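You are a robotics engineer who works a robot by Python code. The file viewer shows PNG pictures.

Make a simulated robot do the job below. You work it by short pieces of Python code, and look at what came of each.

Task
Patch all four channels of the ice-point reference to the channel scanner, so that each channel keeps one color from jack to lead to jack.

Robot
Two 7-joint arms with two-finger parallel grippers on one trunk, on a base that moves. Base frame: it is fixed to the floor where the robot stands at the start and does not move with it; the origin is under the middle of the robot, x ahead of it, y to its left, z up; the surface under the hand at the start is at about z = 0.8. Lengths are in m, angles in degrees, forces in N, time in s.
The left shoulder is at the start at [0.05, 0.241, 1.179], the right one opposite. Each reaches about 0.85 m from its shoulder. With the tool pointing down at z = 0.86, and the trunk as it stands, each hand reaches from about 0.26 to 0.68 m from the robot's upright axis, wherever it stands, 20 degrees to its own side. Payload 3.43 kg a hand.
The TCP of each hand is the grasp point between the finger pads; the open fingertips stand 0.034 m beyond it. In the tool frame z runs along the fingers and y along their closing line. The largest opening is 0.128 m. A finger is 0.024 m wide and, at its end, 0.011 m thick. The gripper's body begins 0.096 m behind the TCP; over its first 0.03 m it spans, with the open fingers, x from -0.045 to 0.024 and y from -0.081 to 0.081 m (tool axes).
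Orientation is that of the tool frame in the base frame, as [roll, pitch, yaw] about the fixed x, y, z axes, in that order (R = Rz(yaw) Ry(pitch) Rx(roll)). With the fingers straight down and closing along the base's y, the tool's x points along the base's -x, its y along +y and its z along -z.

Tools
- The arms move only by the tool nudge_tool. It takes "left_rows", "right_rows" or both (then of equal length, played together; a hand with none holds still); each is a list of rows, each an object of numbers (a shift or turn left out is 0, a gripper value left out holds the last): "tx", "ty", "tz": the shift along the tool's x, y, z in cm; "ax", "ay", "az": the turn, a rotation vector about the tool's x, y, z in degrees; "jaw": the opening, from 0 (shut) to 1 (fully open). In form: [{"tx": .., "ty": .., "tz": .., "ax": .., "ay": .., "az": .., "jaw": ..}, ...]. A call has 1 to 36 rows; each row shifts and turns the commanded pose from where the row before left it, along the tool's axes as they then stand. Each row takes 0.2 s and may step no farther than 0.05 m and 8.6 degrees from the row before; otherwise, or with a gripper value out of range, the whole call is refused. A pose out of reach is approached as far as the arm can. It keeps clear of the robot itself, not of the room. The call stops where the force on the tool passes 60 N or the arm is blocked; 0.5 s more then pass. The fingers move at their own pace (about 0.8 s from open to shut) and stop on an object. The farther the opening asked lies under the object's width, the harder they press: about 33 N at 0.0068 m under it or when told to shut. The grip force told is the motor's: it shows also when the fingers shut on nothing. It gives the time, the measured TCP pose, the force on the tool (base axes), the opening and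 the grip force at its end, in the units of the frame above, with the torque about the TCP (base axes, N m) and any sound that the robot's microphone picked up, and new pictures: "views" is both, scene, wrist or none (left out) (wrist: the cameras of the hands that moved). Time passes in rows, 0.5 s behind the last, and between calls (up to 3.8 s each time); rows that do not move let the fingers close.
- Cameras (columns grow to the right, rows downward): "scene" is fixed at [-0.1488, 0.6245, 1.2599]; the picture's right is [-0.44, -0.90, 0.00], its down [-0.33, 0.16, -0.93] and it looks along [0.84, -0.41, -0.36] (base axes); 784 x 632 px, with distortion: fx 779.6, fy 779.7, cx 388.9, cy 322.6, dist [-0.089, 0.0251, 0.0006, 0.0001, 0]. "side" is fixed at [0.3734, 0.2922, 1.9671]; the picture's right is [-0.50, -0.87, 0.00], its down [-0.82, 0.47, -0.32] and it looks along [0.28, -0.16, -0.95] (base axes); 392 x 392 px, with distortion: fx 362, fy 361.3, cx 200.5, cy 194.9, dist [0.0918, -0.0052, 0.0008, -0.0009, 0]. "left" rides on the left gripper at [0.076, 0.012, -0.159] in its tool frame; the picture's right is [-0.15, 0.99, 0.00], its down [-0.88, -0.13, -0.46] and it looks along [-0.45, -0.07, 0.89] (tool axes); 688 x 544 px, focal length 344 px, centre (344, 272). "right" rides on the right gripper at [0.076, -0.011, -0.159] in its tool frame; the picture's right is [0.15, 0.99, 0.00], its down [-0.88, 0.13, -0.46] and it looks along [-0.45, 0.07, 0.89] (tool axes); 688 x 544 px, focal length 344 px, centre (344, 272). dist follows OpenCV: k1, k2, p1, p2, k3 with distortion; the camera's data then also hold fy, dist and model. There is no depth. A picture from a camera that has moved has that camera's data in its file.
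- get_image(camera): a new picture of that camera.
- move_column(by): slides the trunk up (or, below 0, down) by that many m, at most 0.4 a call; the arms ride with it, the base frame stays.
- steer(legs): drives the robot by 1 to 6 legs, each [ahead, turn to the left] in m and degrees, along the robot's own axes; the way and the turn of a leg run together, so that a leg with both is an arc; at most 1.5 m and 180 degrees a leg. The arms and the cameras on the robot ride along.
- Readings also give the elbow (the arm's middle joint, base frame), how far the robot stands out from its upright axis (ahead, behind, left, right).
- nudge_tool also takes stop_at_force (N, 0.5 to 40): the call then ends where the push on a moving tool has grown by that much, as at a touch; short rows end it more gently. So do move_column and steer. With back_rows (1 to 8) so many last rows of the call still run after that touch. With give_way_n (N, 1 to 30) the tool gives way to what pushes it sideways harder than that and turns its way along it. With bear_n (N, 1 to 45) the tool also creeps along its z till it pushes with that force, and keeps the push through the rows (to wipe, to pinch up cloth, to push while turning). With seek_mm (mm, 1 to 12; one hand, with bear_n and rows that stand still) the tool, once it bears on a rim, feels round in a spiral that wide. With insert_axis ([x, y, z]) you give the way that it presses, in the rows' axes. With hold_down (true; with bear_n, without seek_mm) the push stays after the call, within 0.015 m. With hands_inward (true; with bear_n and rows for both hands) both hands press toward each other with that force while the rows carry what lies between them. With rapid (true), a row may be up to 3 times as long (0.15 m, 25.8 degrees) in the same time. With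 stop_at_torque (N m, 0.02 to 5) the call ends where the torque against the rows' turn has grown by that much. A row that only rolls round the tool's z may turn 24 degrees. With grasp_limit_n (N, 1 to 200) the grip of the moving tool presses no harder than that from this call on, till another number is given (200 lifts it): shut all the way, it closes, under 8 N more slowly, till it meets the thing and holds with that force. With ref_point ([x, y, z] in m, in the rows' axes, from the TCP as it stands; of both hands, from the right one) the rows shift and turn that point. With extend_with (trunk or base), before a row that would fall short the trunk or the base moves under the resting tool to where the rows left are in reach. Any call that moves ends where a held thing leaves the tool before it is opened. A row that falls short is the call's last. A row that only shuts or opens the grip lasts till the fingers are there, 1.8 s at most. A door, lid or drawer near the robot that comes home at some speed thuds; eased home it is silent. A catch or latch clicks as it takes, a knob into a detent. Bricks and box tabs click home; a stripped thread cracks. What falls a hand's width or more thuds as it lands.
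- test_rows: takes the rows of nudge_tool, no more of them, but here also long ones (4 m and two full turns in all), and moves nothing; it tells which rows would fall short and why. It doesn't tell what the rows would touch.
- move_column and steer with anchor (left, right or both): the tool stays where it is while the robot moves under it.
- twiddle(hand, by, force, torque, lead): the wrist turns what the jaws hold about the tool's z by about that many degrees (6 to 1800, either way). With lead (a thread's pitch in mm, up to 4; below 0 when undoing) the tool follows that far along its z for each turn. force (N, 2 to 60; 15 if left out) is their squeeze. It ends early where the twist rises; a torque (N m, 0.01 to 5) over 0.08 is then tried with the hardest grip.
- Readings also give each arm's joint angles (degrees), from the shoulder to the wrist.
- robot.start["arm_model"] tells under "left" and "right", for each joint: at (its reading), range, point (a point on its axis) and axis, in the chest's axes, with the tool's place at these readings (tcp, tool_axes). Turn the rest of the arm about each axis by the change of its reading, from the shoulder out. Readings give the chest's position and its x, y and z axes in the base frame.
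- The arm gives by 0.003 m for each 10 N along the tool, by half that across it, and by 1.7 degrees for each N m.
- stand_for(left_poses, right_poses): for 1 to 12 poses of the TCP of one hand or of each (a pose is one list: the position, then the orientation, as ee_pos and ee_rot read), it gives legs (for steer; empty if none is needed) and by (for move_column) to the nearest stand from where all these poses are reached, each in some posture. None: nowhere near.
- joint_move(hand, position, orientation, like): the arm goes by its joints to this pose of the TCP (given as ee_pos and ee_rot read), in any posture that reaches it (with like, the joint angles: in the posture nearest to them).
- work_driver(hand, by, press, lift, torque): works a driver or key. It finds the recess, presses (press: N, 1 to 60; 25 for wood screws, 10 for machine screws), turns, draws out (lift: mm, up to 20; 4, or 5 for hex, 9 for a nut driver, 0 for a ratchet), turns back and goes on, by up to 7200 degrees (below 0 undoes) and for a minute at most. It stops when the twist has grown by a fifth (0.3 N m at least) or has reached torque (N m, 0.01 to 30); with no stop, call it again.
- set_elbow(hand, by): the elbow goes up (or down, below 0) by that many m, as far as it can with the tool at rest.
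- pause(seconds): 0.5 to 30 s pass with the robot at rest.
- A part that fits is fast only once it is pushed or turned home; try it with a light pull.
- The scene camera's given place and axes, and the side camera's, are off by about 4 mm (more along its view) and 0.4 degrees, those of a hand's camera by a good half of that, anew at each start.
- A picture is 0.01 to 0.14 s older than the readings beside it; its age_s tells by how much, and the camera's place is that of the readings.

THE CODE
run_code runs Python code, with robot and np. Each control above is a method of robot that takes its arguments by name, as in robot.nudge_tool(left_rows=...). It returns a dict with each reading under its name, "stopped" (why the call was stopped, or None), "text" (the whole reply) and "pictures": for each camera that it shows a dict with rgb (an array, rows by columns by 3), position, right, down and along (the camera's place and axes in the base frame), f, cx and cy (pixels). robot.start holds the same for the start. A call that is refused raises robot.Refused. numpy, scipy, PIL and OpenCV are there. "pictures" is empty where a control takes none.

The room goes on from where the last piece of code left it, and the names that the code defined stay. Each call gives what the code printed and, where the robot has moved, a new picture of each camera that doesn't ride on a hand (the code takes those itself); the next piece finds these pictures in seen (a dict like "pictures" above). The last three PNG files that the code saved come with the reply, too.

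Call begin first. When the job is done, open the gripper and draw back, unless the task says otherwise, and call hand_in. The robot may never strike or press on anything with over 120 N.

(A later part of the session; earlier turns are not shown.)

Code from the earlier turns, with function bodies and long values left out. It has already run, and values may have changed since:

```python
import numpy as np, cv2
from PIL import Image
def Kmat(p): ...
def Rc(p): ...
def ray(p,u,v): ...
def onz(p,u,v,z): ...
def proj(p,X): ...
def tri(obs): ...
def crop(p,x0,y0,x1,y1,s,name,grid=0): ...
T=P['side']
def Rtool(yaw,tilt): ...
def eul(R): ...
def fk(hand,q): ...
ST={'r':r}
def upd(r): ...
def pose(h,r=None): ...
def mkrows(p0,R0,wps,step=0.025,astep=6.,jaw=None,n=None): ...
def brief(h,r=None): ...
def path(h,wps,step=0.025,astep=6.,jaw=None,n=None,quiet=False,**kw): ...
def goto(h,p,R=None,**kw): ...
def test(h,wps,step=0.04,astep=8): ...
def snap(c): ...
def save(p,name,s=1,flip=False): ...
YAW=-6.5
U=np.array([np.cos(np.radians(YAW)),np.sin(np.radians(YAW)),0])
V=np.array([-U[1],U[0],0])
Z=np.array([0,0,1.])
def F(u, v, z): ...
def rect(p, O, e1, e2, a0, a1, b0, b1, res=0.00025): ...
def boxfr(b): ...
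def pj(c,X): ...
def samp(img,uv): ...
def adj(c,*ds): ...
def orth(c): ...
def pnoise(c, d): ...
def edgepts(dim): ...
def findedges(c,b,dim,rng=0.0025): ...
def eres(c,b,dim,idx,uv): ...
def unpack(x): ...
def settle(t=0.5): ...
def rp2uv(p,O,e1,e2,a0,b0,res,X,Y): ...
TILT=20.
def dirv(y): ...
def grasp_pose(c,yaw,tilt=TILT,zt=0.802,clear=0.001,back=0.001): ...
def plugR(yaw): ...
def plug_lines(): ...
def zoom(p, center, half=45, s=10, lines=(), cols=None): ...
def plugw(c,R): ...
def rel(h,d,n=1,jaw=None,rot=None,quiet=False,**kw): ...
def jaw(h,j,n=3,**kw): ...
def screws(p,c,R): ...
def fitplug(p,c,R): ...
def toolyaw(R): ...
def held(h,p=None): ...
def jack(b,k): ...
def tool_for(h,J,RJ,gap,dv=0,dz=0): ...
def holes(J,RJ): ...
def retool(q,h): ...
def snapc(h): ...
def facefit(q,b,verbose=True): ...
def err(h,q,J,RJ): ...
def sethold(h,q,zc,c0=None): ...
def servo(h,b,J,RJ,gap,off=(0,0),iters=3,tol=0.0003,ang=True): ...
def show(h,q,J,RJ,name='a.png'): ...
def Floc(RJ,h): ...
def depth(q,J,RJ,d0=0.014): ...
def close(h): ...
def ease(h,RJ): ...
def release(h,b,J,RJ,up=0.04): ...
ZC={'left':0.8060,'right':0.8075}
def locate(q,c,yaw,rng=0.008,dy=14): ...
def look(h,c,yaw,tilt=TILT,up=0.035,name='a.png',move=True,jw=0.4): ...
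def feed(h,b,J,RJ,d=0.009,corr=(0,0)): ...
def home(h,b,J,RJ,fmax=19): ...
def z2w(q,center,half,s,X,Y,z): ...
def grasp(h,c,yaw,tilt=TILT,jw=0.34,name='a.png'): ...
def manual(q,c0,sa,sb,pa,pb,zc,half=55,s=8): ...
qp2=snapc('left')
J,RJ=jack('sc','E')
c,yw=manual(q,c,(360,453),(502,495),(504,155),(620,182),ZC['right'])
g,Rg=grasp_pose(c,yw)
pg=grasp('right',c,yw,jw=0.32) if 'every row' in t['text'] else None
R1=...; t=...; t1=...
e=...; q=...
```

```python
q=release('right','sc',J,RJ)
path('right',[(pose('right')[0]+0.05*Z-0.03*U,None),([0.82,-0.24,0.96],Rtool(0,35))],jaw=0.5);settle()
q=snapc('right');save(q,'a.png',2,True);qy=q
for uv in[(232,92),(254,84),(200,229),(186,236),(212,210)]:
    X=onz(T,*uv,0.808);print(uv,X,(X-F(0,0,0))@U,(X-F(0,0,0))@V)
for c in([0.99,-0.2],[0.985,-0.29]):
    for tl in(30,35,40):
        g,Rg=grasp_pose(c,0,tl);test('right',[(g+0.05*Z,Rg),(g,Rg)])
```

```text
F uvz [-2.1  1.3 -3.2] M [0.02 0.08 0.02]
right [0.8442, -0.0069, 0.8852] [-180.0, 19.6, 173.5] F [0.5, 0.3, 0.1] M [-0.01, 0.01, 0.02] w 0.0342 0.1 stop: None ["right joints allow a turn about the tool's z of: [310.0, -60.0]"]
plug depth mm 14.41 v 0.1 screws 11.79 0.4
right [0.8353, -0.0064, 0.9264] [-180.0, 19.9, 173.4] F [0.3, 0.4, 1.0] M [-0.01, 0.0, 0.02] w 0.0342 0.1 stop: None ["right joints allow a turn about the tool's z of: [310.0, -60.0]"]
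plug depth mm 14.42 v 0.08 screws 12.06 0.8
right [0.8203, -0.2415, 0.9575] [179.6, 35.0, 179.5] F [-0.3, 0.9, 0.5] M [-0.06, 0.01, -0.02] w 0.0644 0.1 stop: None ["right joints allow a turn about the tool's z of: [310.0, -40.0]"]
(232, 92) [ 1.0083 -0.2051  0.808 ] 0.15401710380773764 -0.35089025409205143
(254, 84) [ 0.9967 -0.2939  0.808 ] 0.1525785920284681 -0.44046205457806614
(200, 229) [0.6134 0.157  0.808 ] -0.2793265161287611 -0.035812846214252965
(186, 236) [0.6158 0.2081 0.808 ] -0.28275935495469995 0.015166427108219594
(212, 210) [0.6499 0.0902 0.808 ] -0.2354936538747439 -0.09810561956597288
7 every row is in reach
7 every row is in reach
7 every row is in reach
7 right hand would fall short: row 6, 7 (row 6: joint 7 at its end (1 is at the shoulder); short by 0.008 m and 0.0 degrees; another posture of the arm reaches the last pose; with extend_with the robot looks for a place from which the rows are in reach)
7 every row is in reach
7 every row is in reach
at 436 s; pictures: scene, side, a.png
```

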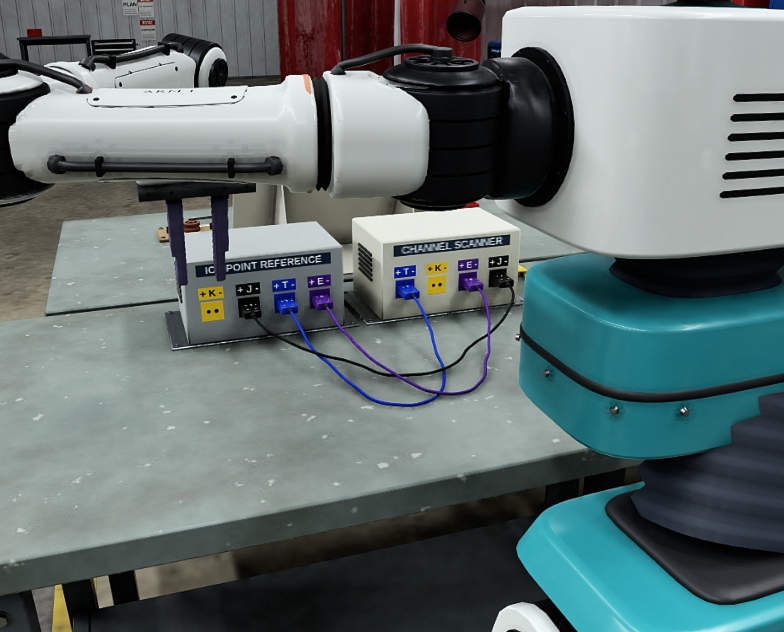

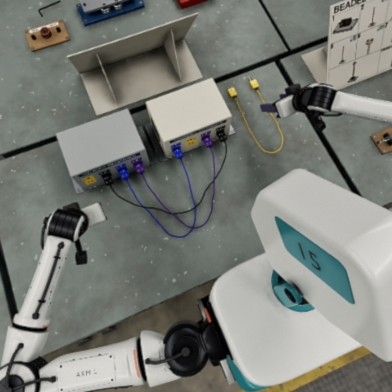

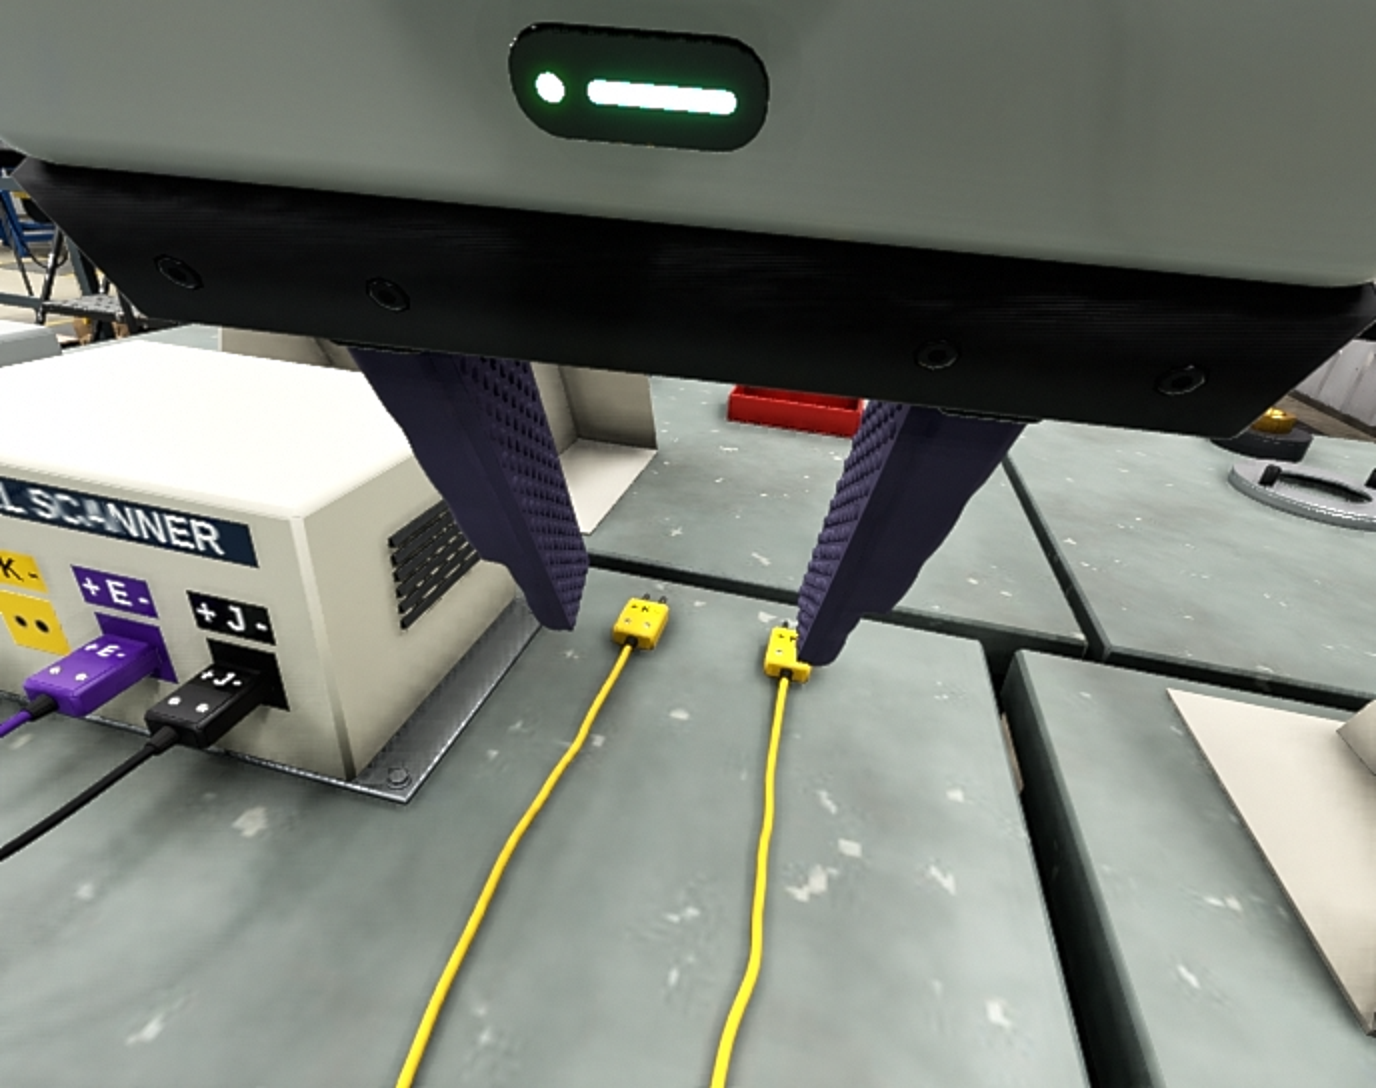

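```python
def f2(q,X,Y,z): return onz(q,687.5-(X+0.5)/2,543.5-(Y+0.5)/2,z)
for nm,(X,Y,z) in {'boxtop':(300,517,0.941),'boxbot':(354,777,0.804),'boxbotback':(524,595,0.804),'flange':(407,802,0.803),'y1sL':(628,621,0.814),'y1sR':(648,624,0.814),'y1pins':(654,597,0.8075),'y2sL':(779,652,0.814),'y2pin':(786,623,0.8075)}.items():
    W=f2(qy,X,Y,z);print(nm,W,round((W-F(0,0,0))@U,4),round((W-F(0,0,0))@V,4))
Image.fromarray(rect(qy,np.array([1.0,-0.25,0.814]),np.array([0,-1.,0]),np.array([-1.,0,0]),-0.09,0.09,-0.06,0.08,0.0002)).save('a.png')
gx,gy,gz=np.meshgrid(np.linspace(-0.045,0.024,8),[-0.081,0.081],np.linspace(-0.17,-0.096,8));GB=np.c_[gx.ravel(),gy.ravel(),gz.ravel()]
for tl in(30,35):
  for yw in(-6,0,6,12):
    g,Rg=grasp_pose([1.003,-0.203],yw,tl);W=g+GB@Rg.T
    u=(W-F(0,0,0))@U;v=(W-F(0,0,0))@V
    d=np.linalg.norm(np.c_[np.clip(-0.005-u,0,None),np.clip(-0.264-v,0,None),np.clip(W[:,2]-0.943,0,None)],axis=1)
    print(tl,yw,d.min().round(4),end=' ');test('right',[(g+0.05*Z,Rg),(g,Rg)])
```

```text
boxtop [ 0.8478 -0.115   0.941 ] -0.0157 -0.2796
boxbot [ 0.8665 -0.1004  0.804 ] 0.0012 -0.2629
boxbotback [ 1.0224 -0.1245  0.804 ] 0.1589 -0.2693
flange [ 0.8587 -0.128   0.803 ] -0.0034 -0.2913
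y1sL [ 0.9946 -0.1963  0.814 ] 0.1394 -0.3438
y1sR [ 0.9942 -0.2082  0.814 ] 0.1404 -0.3556
y1pins [ 1.0336 -0.2058  0.8075] 0.1792 -0.3488
y2sL [ 0.9836 -0.2844  0.814 ] 0.1385 -0.4325
y2pin [ 1.0232 -0.2897  0.8075] 0.1784 -0.4333
30 -6 0.0047 7 every row is in reach
30 0 0.0081 7 every row is in reach
30 6 0.0123 7 right hand would fall short: row 6, 7 (row 6: joint 7 at its end (1 is at the shoulder); short by 0.004 m and 0.0 degrees; another posture of the arm reaches the last pose; with extend_with the robot looks for a place from which the rows are in reach)
30 12 0.0172 7 right hand would fall short: row 5, 6, 7 (row 5: joint 7 at its end (1 is at the shoulder); short by 0.023 m and 2.0 degrees; another posture of the arm reaches the last pose; with extend_with the robot looks for a place from which the rows are in reach)
35 -6 0.0048 7 every row is in reach
35 0 0.0093 7 every row is in reach
35 6 0.0147 7 every row is in reach
35 12 0.0209 7 right hand would fall short: row 5, 6, 7 (row 5: joint 7 at its end (1 is at the shoulder); short by 0.01 m and 1.0 degrees; another posture of the arm reaches the last pose; with extend_with the robot looks for a place from which the rows are in reach)
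at 436 s; pictures: scene, side, a.png
```

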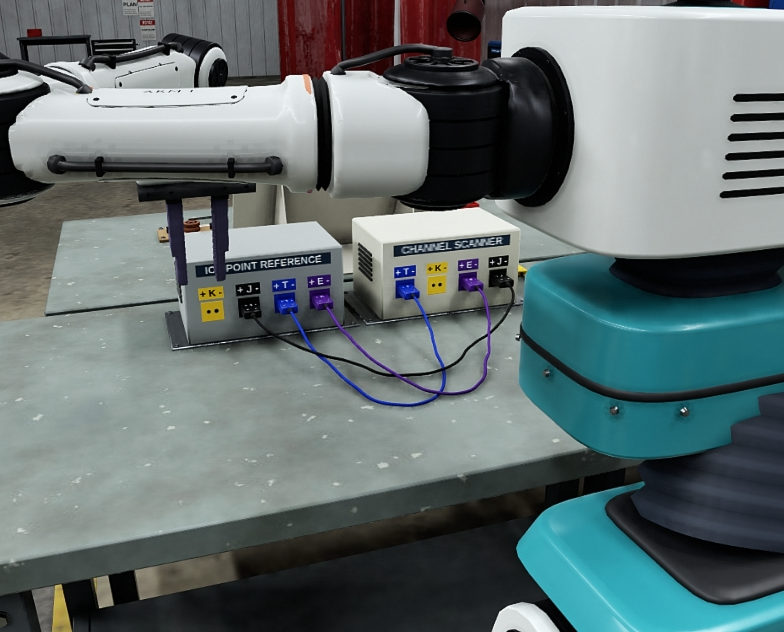

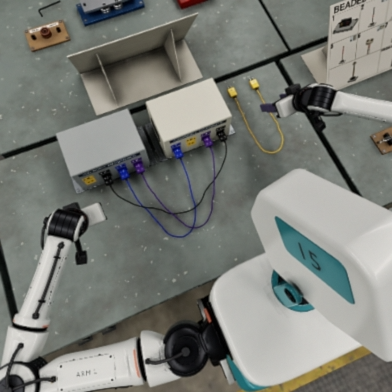

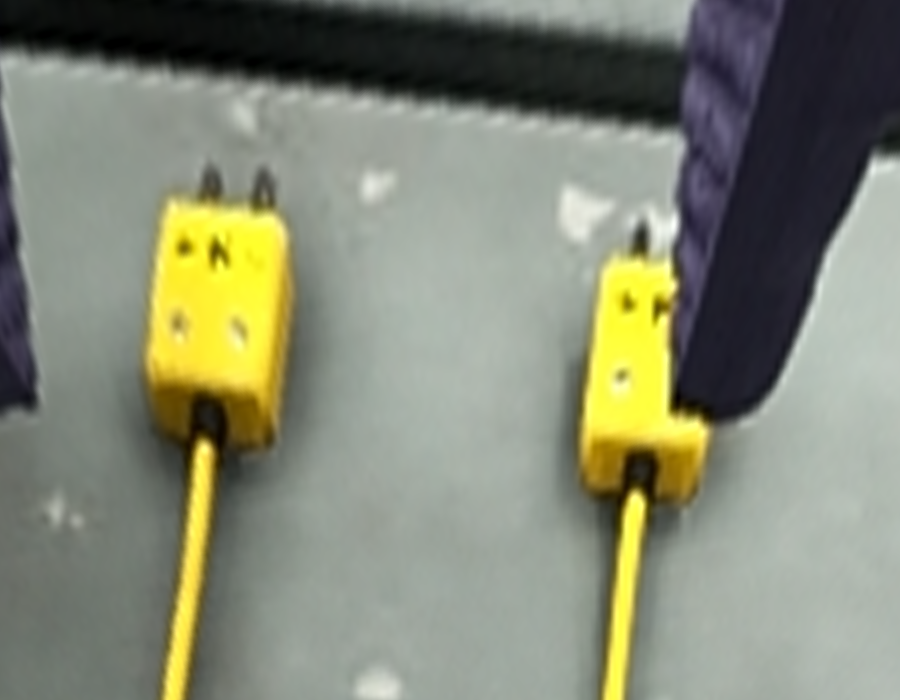

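```python
c=np.array([1.0025,-0.203,ZC['right']]);yw=-6
g,Rg=grasp_pose(c-0.004*V,4,36,back=0.002)
t=test('right',[(g+0.09*Z-0.02*U,Rg),(g,Rg),(g-0.006*Z,Rg)])
if 'every row' in t['text']:
    goto('right',g+0.10*Z-0.02*U,Rg,jaw=0.42,step=0.015)
    goto('right',g+0.025*Z,Rg,step=0.005,stop_at_force=4);settle()
    q=snapc('right');c1,sp,d=fitplug(q,c,plugR(yw));print(c1,sp,d)
    Image.fromarray(zoom(q,c1,55,8,plugw(c1,plugR(yw)))).save('a.png');save(q,'b.png',1.5,True)
```

```text
8 every row is in reach
right [0.9608, -0.2048, 0.9387] [-179.5, 36.0, -175.8] F [0.2, 0.0, -0.1] M [0.01, 0.01, 0.02] w 0.0544 0.1 stop: None ["right joints allow a turn about the tool's z of: [330.0, -20.0]"]
right [0.98, -0.2096, 0.8639] [180.0, 36.2, -175.7] F [-0.2, -0.5, -0.1] M [0.03, 0.01, -0.04] w 0.0544 0.0 stop: None ["right joints allow a turn about the tool's z of: [340.0, -10.0]"]
[ 1.0031 -0.2012  0.8075] 0.012009057624826956 -1.0855538287855666
at 443 s; pictures: scene, side, a.png, b.png
```

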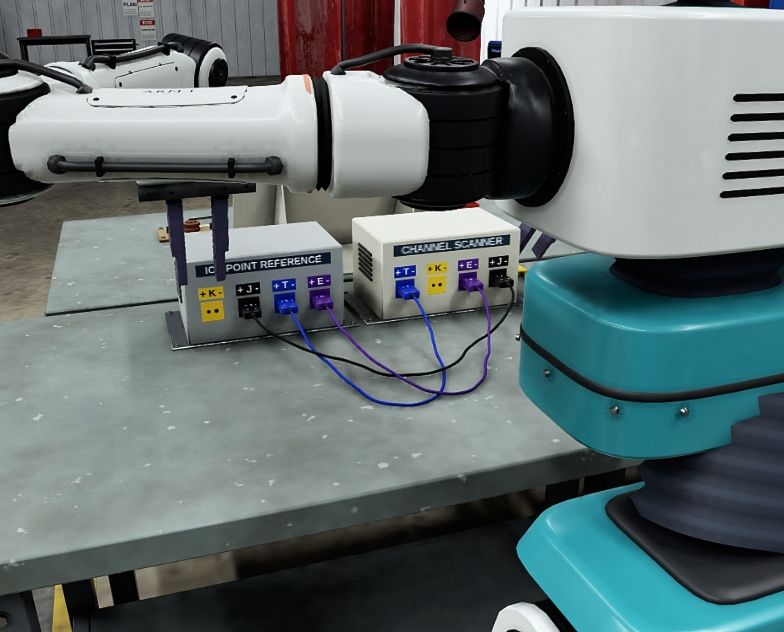

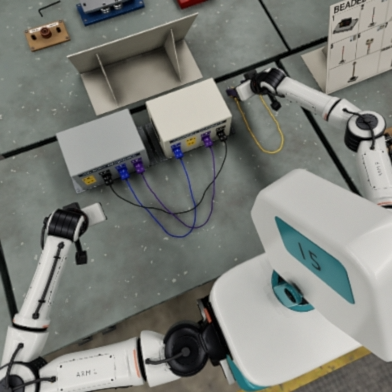

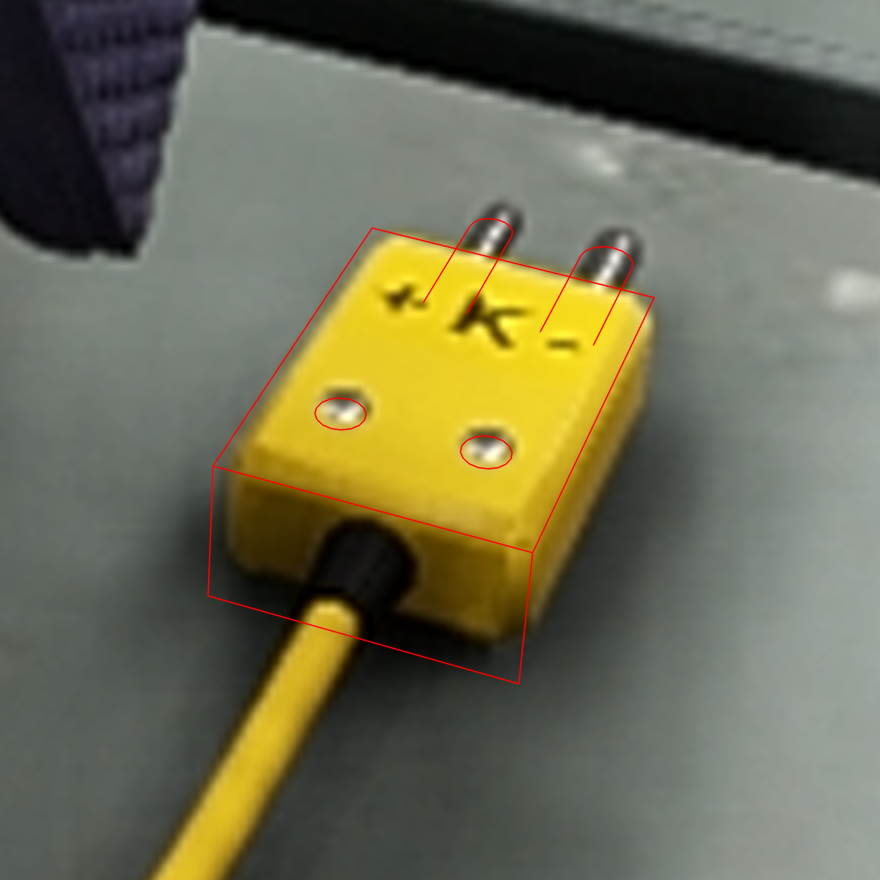

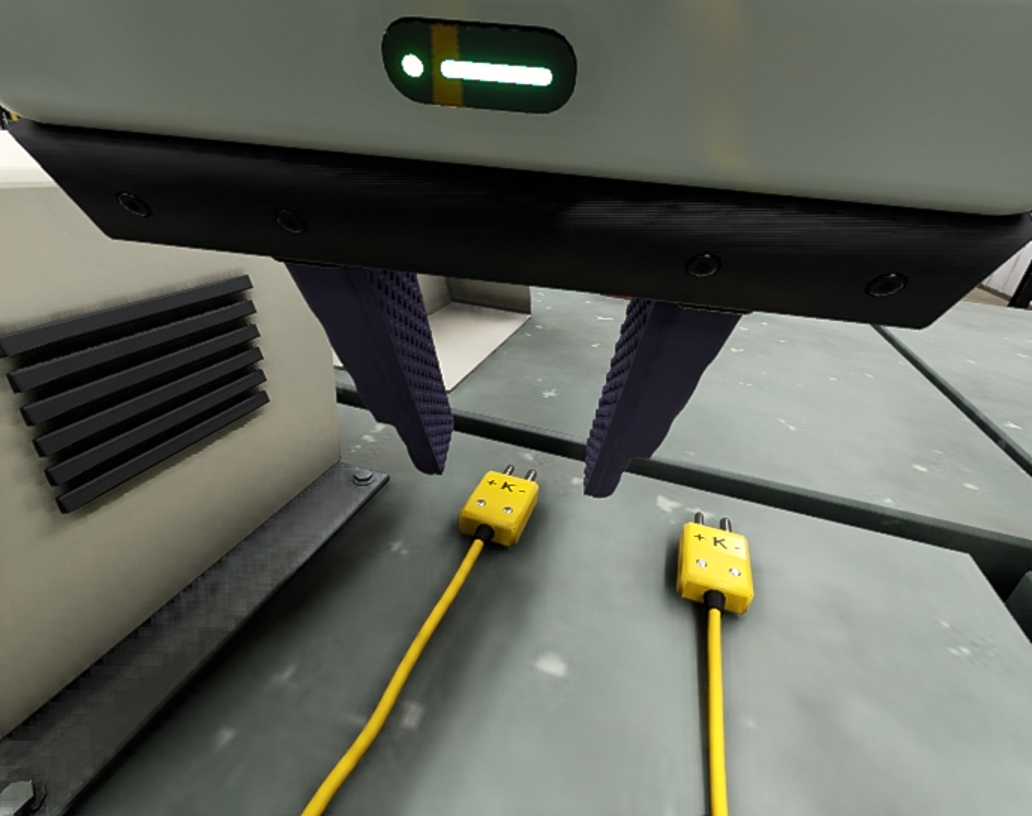

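```python
rel('right',-0.02*Z+0.001*V+0.001*U,n=8,stop_at_force=3)
if not ST['r']['stopped']:
    rel('right',-0.012*Z,n=12,stop_at_force=3);settle()
    if pose('right')[0][2]<g[2]+0.002:
        upd(robot.nudge_tool(right_rows=[{'jaw':j} for j in (0.38,0.35,0.32,0.29)]))
        close('right');qq=snapc('right')
        rel('right',0.06*Z-0.02*U-0.015*V,n=8);settle()
        q=snapc('right')
        Image.fromarray(np.hstack([zoom(k,k['tp']+k['tR'][:,2]*0.03,45,8) for k in(qq,q)])).save('a.png')
```

```text
right [0.9794, -0.2083, 0.8429] [180.0, 36.3, -175.7] F [1.3, -0.2, 1.0] M [0.02, 0.01, 0.0] w 0.0544 0.1 stop: None ["right joints allow a turn about the tool's z of: [340.0, -10.0]"]
right [0.9795, -0.2085, 0.8342] [180.0, 36.2, -175.6] F [-0.7, 0.7, -0.4] M [-0.01, 0.02, 0.0] w 0.0544 0.0 stop: stopped in row 12 (right hand): the force on the tool changed by as much as was asked; the commanded pose now lies on the row's line, as far along as the tool got ["right joints allow a turn about the tool's z of: [340.0, -10.0]", "stopped in row 12 (right hand): the force on the tool changed by as much as was asked; the commanded pose now lies on the row's line, as far along as the tool got"]
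right [0.9802, -0.209, 0.835] [180.0, 36.2, -175.6] F [-0.3, 0.6, -0.1] M [-0.02, -0.02, 0.01] w 0.0239 33.1 stop: None ["right joints allow a turn about the tool's z of: [340.0, -10.0]"]
right [0.9602, -0.2207, 0.895] [180.0, 36.2, -175.6] F [0.6, 0.1, -0.8] M [0.0, 0.01, -0.04] w 0.0239 33.1 stop: None ["right joints allow a turn about the tool's z of: [340.0, -10.0]"]
at 456 s; pictures: scene, side, a.png
```

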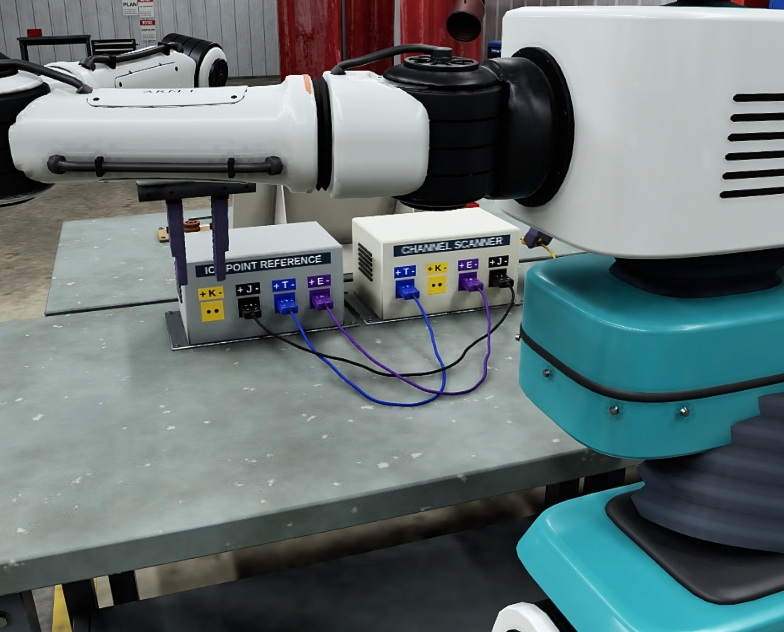

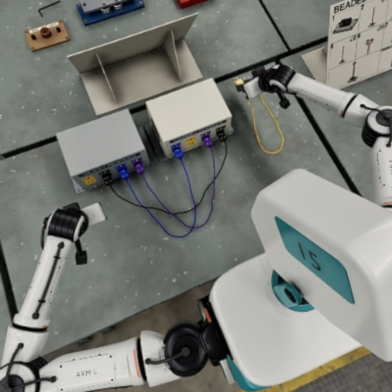

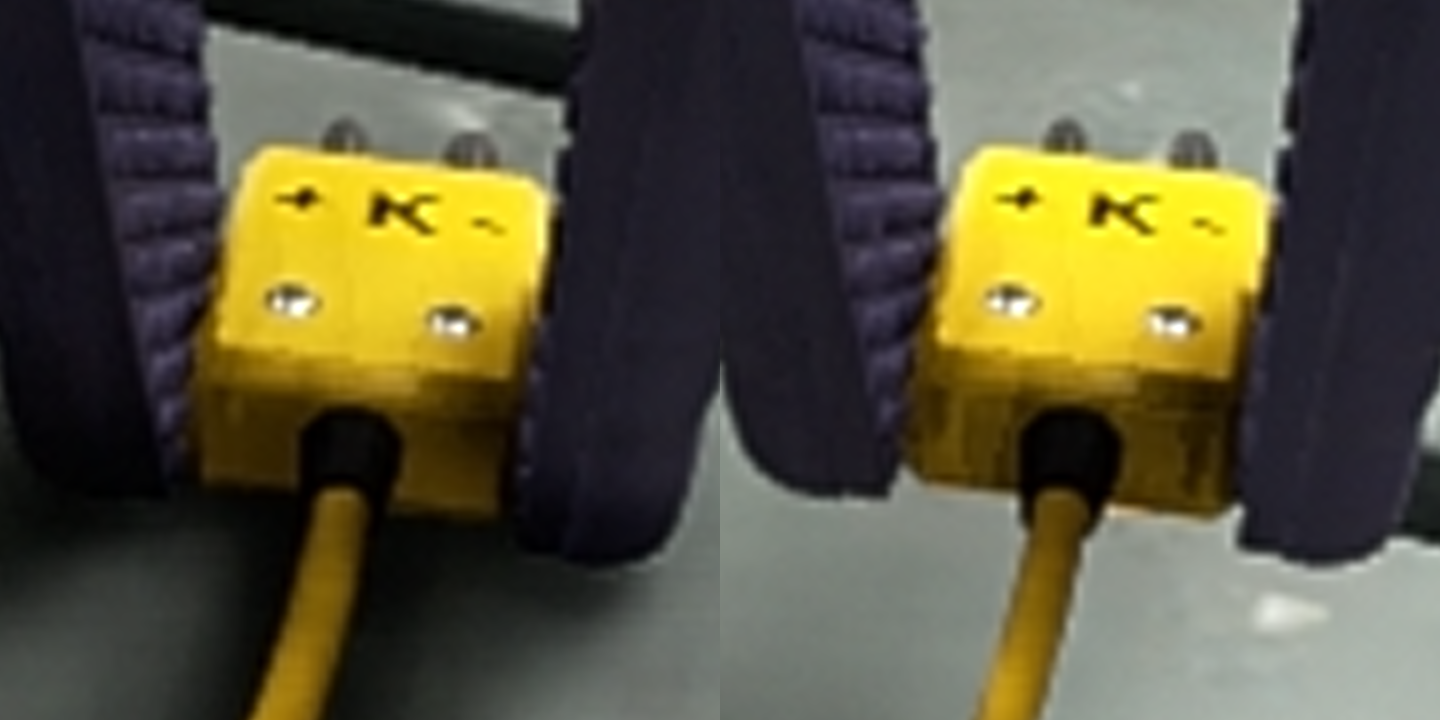

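```python
gp,Rp_=grasp_pose([0.605,-0.03],40,36)
w=[(np.array([0.84,-0.19,0.96]),Rtool(6,36)),(np.array([0.72,-0.11,0.95]),Rtool(25,36)),(gp+0.06*Z,Rp_),(gp+0.006*Z,Rp_),(gp-0.006*Z,Rp_)]
t=test('right',w)
path('right',w[:2],step=0.01,astep=3);settle()
```

```text
15 right hand would fall short: row 12 (row 12: joint 4 at its end (1 is at the shoulder); short by 0.03 m and 3.0 degrees; another posture of the arm reaches the last pose; with extend_with the robot looks for a place from which the rows are in reach)
right [0.719, -0.1085, 0.95] [179.9, 36.0, -155.0] F [0.8, 0.5, -0.7] M [0.03, 0.02, 0.01] w 0.0238 32.7 stop: None ["right joints allow a turn about the tool's z of: [320.0, -40.0]"]
at 463 s; pictures: scene, side
```

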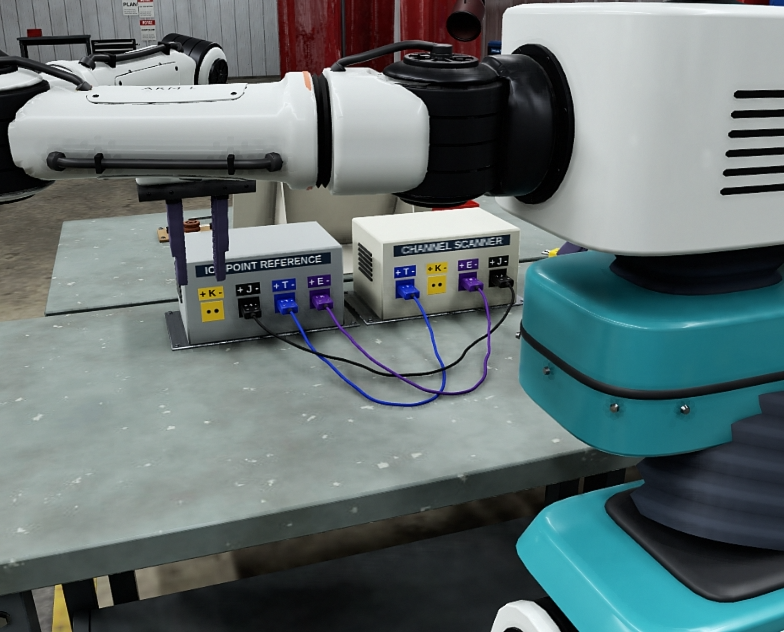

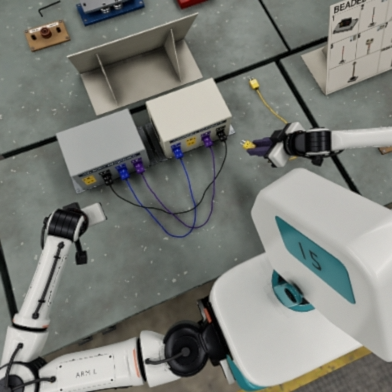

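```python
ok=None
for cc,yy in(([0.61,-0.01],35),([0.62,-0.03],35),([0.635,-0.04],35),([0.645,-0.05],30)):
    gp,Rp_=grasp_pose(cc,yy,36)
    w=[(gp+0.04*Z+0.03*U,Rp_),(gp+0.006*Z,Rp_)]
    t=test('right',w+[(gp-0.006*Z,Rp_),(gp+0.04*Z,Rp_)])
    if 'every row' in t['text']: ok=(cc,yy);break
print(ok)
T2=snap('side');im=rect(T2,np.array([0.7,0.0,0.81]),np.array([0,-1.,0]),np.array([-1.,0,0]),-0.45,0.45,-0.35,0.3,0.001).copy()
cv2.drawMarker(im,(int(450-cc[1]*1000),int(350-(cc[0]-0.7)*1000)),(255,0,0))
Image.fromarray(im).save('b.png')
if ok:
    path('right',w,step=0.01,astep=3)
    save(snapc('right'),'a.png',1.5,True)
```

```text
9 right hand would fall short: row 9 (row 9: joint 4 at its end (1 is at the shoulder); short by 0.012 m and 0.0 degrees; the last pose is in reach with the trunk moved by -0.25 m; with extend_with the robot looks for a place from which the rows are in reach)
9 every row is in reach
([0.62, -0.03], 35)
right [0.6035, -0.0418, 0.8425] [-180.0, 36.1, -145.2] F [-0.4, 0.0, 0.6] M [-0.01, 0.01, 0.0] w 0.0238 32.8 stop: None ["right joints allow a turn about the tool's z of: [360.0, -70.0]"]
at 467 s; pictures: scene, side, b.png, a.png
```

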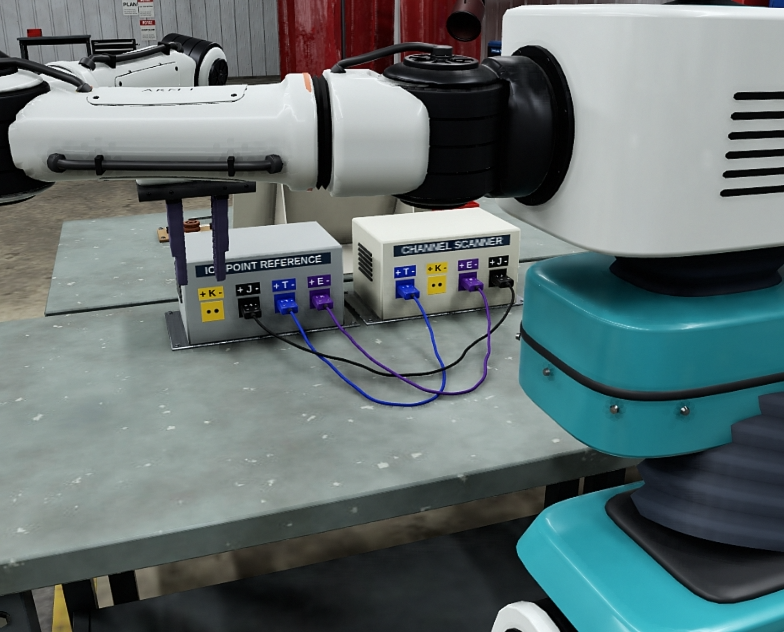

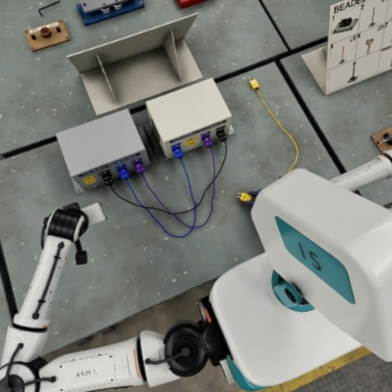

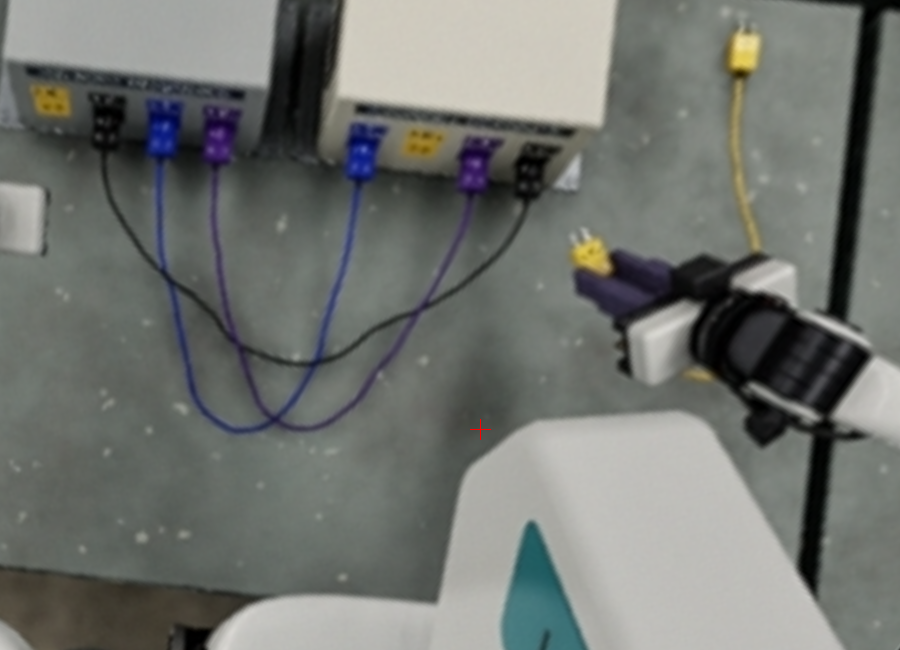

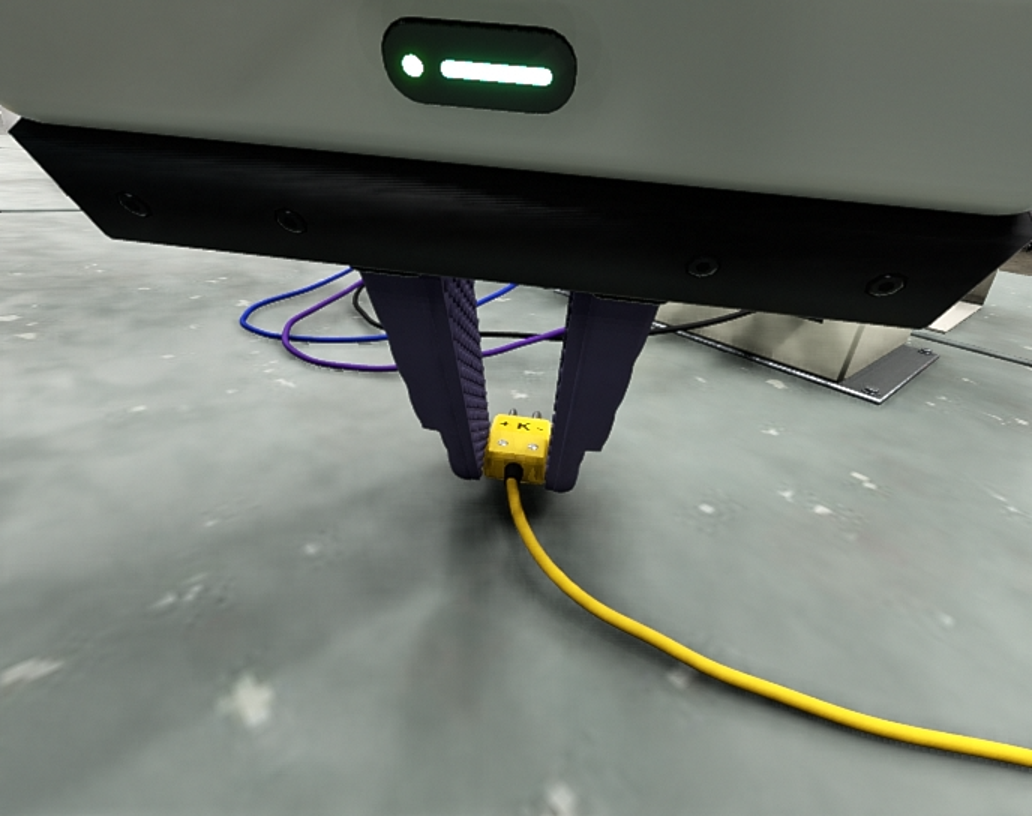

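```python
def setdown(h,up=0.06,fwd=None):
    r=rel(h,-0.014*Z,n=14,stop_at_force=3,quiet=True);settle()
    jaw(h,0.34,n=4);settle();q=snapc(h)
    rel(h,0.03*Z,n=3,quiet=True)
    rel(h,(up-0.03)*Z+(0 if fwd is None else fwd),n=4);settle();return snapc(h)
qy1=setdown('right',fwd=0.04*U)
save(qy1,'b.png',1.5,True)
c=np.array([0.991,-0.291,ZC['right']]);yw=-6
g,Rg=grasp_pose(c,yw,36,back=0.002)
w=[(np.array([0.8,-0.22,0.96]),Rtool(0,36)),(g+0.08*Z-0.02*U,Rg),(g+0.03*Z,Rg)]
t=test('right',w+[(g-0.008*Z,Rg)])
if 'every row' in t['text']:
    path('right',w,jaw=0.4,step=0.02);settle()
    q=snapc('right');c1,sp,d=fitplug(q,c,plugR(yw));print(c1,sp,d)
    Image.fromarray(zoom(q,c1,55,8,plugw(c1,plugR(yw)))).save('a.png')
```

```text
right [0.6034, -0.0414, 0.8345] [-179.8, 36.0, -145.3] F [0.1, -0.5, 0.9] M [0.02, -0.04, 0.02] w 0.0238 32.7 stop: stopped in row 12 (right hand): the force on the tool changed by as much as was asked; the commanded pose now lies on the row's line, as far along as the tool got ["right joints allow a turn about the tool's z of: [360.0, -70.0]", "stopped in row 12 (right hand): the force on the tool changed by as much as was asked; the commanded pose now lies on the row's line, as far along as the tool got"]
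right [0.6035, -0.0413, 0.8345] [-180.0, 36.0, -145.2] F [-1.0, 0.6, 0.1] M [0.02, 0.01, 0.02] w 0.0429 0.1 stop: None ["right joints allow a turn about the tool's z of: [360.0, -70.0]"]
right [0.6434, -0.0457, 0.8951] [-179.9, 36.0, -145.1] F [0.3, 0.2, -0.6] M [0.01, -0.02, -0.05] w 0.0429 0.0 stop: None ["right joints allow a turn about the tool's z of: [360.0, -80.0]"]
15 every row is in reach
right [0.9684, -0.2891, 0.8657] [179.9, 35.8, 174.0] F [-0.1, -0.5, -0.4] M [0.02, -0.01, 0.03] w 0.0512 0.0 stop: None ["right joints allow a turn about the tool's z of: [340.0, -10.0]"]
[ 0.9904 -0.2909  0.8075] 0.011854065277038993 0.4916181116991635
at 480 s; pictures: scene, side, b.png, a.png
```

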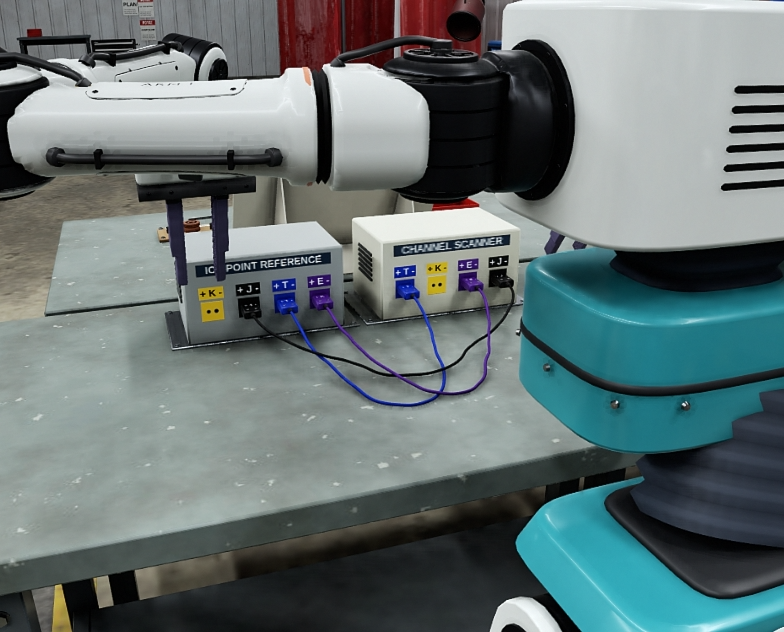

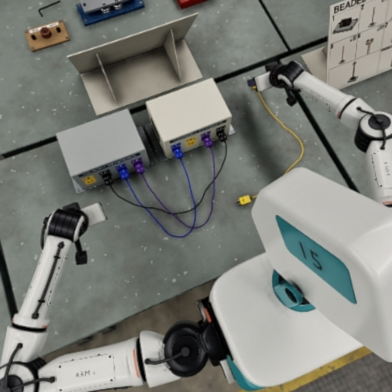

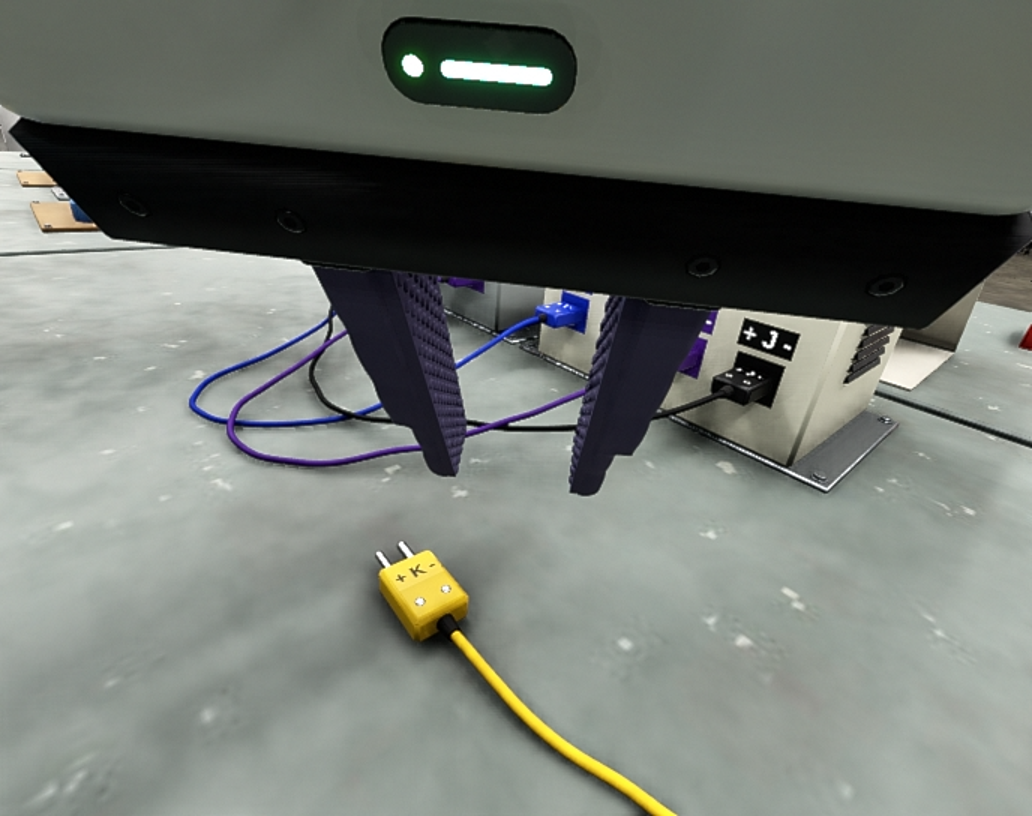

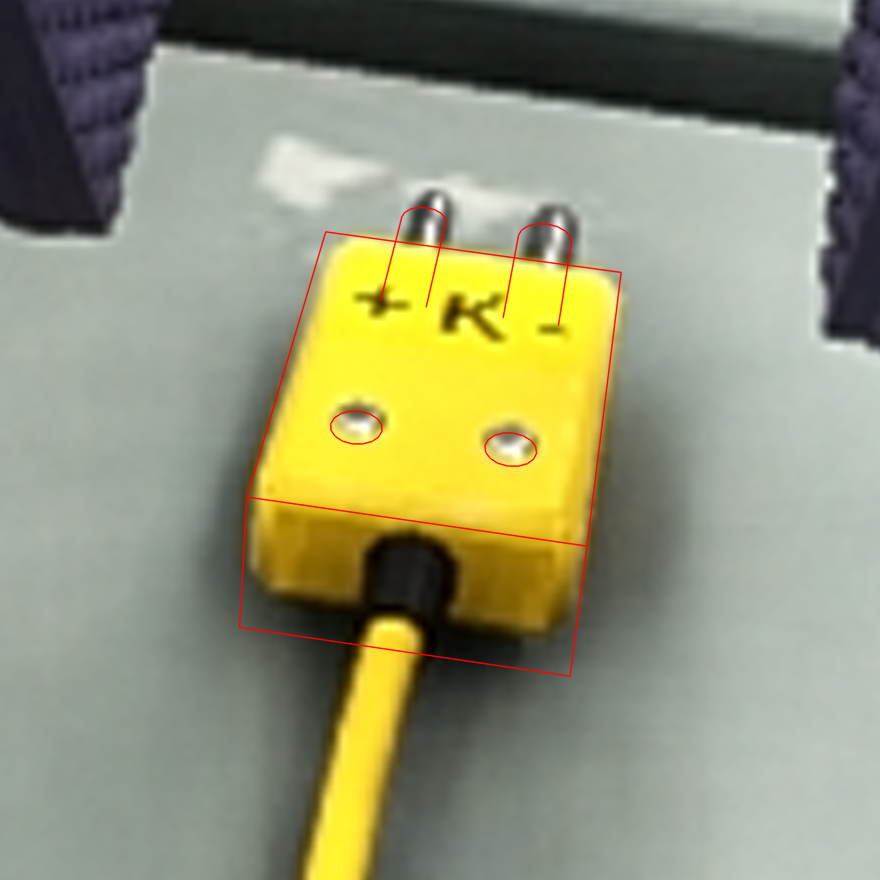

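```python
g,Rg=grasp_pose(c1,yw,36,back=0.001)
goto('right',g+0.005*Z,Rg,step=0.004,jaw=0.34,stop_at_force=3)
if not ST['r']['stopped']:
    rel('right',-0.012*Z,n=12,stop_at_force=3,quiet=True);settle()
    if pose('right')[0][2]<g[2]+0.002:
        upd(robot.nudge_tool(right_rows=[{'jaw':0.3}]));close('right')
        gp,Rp_=grasp_pose([0.80,-0.215],12,36)
        w=[(pose('right')[0]+0.04*Z,None),(gp+0.05*Z,Rp_),(gp+0.006*Z,Rp_)]
        t=test('right',w+[(gp-0.006*Z,Rp_)])
        if 'every row' in t['text']:
            path('right',w,step=0.01,astep=3)
            setdown('right')
            c=np.array([0.80,-0.215,ZC['right']]);yw=12
            g,Rg=grasp_pose(c,yw);goto('right',g+0.035*Z,Rg,jaw=0.4,astep=4);settle()
            q=snapc('right');Image.fromarray(zoom(q,c,55,8)).save('a.png');save(q,'b.png',1.5,True)
```

```text
right [0.9691, -0.2895, 0.8422] [-180.0, 35.8, 174.0] F [0.0, -0.7, 0.0] M [0.02, -0.01, 0.02] w 0.0431 0.0 stop: None ["right joints allow a turn about the tool's z of: [340.0, -10.0]"]
right [0.9684, -0.2878, 0.8346] [-180.0, 35.8, 174.0] F [-0.2, -0.4, 0.1] M [0.0, -0.01, 0.01] w 0.0431 0.2 stop: stopped in row 12 (right hand): the force on the tool changed by as much as was asked; the commanded pose now lies on the row's line, as far along as the tool got ["right joints allow a turn about the tool's z of: [340.0, -10.0]", "stopped in row 12 (right hand): the force on the tool changed by as much as was asked; the commanded pose now lies on the row's line, as far along as the tool got"]
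right [0.9683, -0.2876, 0.8347] [-180.0, 35.8, 174.0] F [0.1, 0.0, 0.5] M [0.0, 0.05, 0.01] w 0.0242 32.7 stop: None ["right joints allow a turn about the tool's z of: [340.0, -10.0]"]
11 every row is in reach
right [0.7799, -0.2206, 0.8418] [-180.0, 36.3, -168.1] F [-0.5, 0.2, -0.2] M [0.0, 0.01, 0.02] w 0.0242 32.9 stop: None ["right joints allow a turn about the tool's z of: [360.0, -60.0]"]
right [0.7808, -0.2195, 0.8345] [-180.0, 36.3, -168.1] F [-0.7, -0.1, 0.9] M [0.01, 0.01, -0.04] w 0.0242 32.0 stop: stopped in row 11 (right hand): the force on the tool changed by as much as was asked; the commanded pose now lies on the row's line, as far along as the tool got ["right joints allow a turn about the tool's z of: [360.0, -70.0]", "stopped in row 11 (right hand): the force on the tool changed by as much as was asked; the commanded pose now lies on the row's line, as far along as the tool got"]
right [0.7809, -0.2194, 0.8346] [-180.0, 36.3, -168.1] F [-0.1, 0.1, 0.4] M [-0.02, -0.01, 0.0] w 0.0433 0.2 stop: None ["right joints allow a turn about the tool's z of: [360.0, -70.0]"]
right [0.7789, -0.22, 0.8937] [-180.0, 36.2, -168.1] F [0.7, -0.8, -0.3] M [0.02, 0.0, -0.01] w 0.0433 0.1 stop: None ["right joints allow a turn about the tool's z of: [360.0, -50.0]"]
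right [0.7882, -0.2171, 0.873] [179.9, 20.3, -168.1] F [0.8, -0.3, -0.5] M [-0.03, -0.02, 0.01] w 0.0513 0.1 stop: None ["right joints allow a turn about the tool's z of: [330.0, -20.0]"]
at 504 s; pictures: scene, side, a.png, b.png
```

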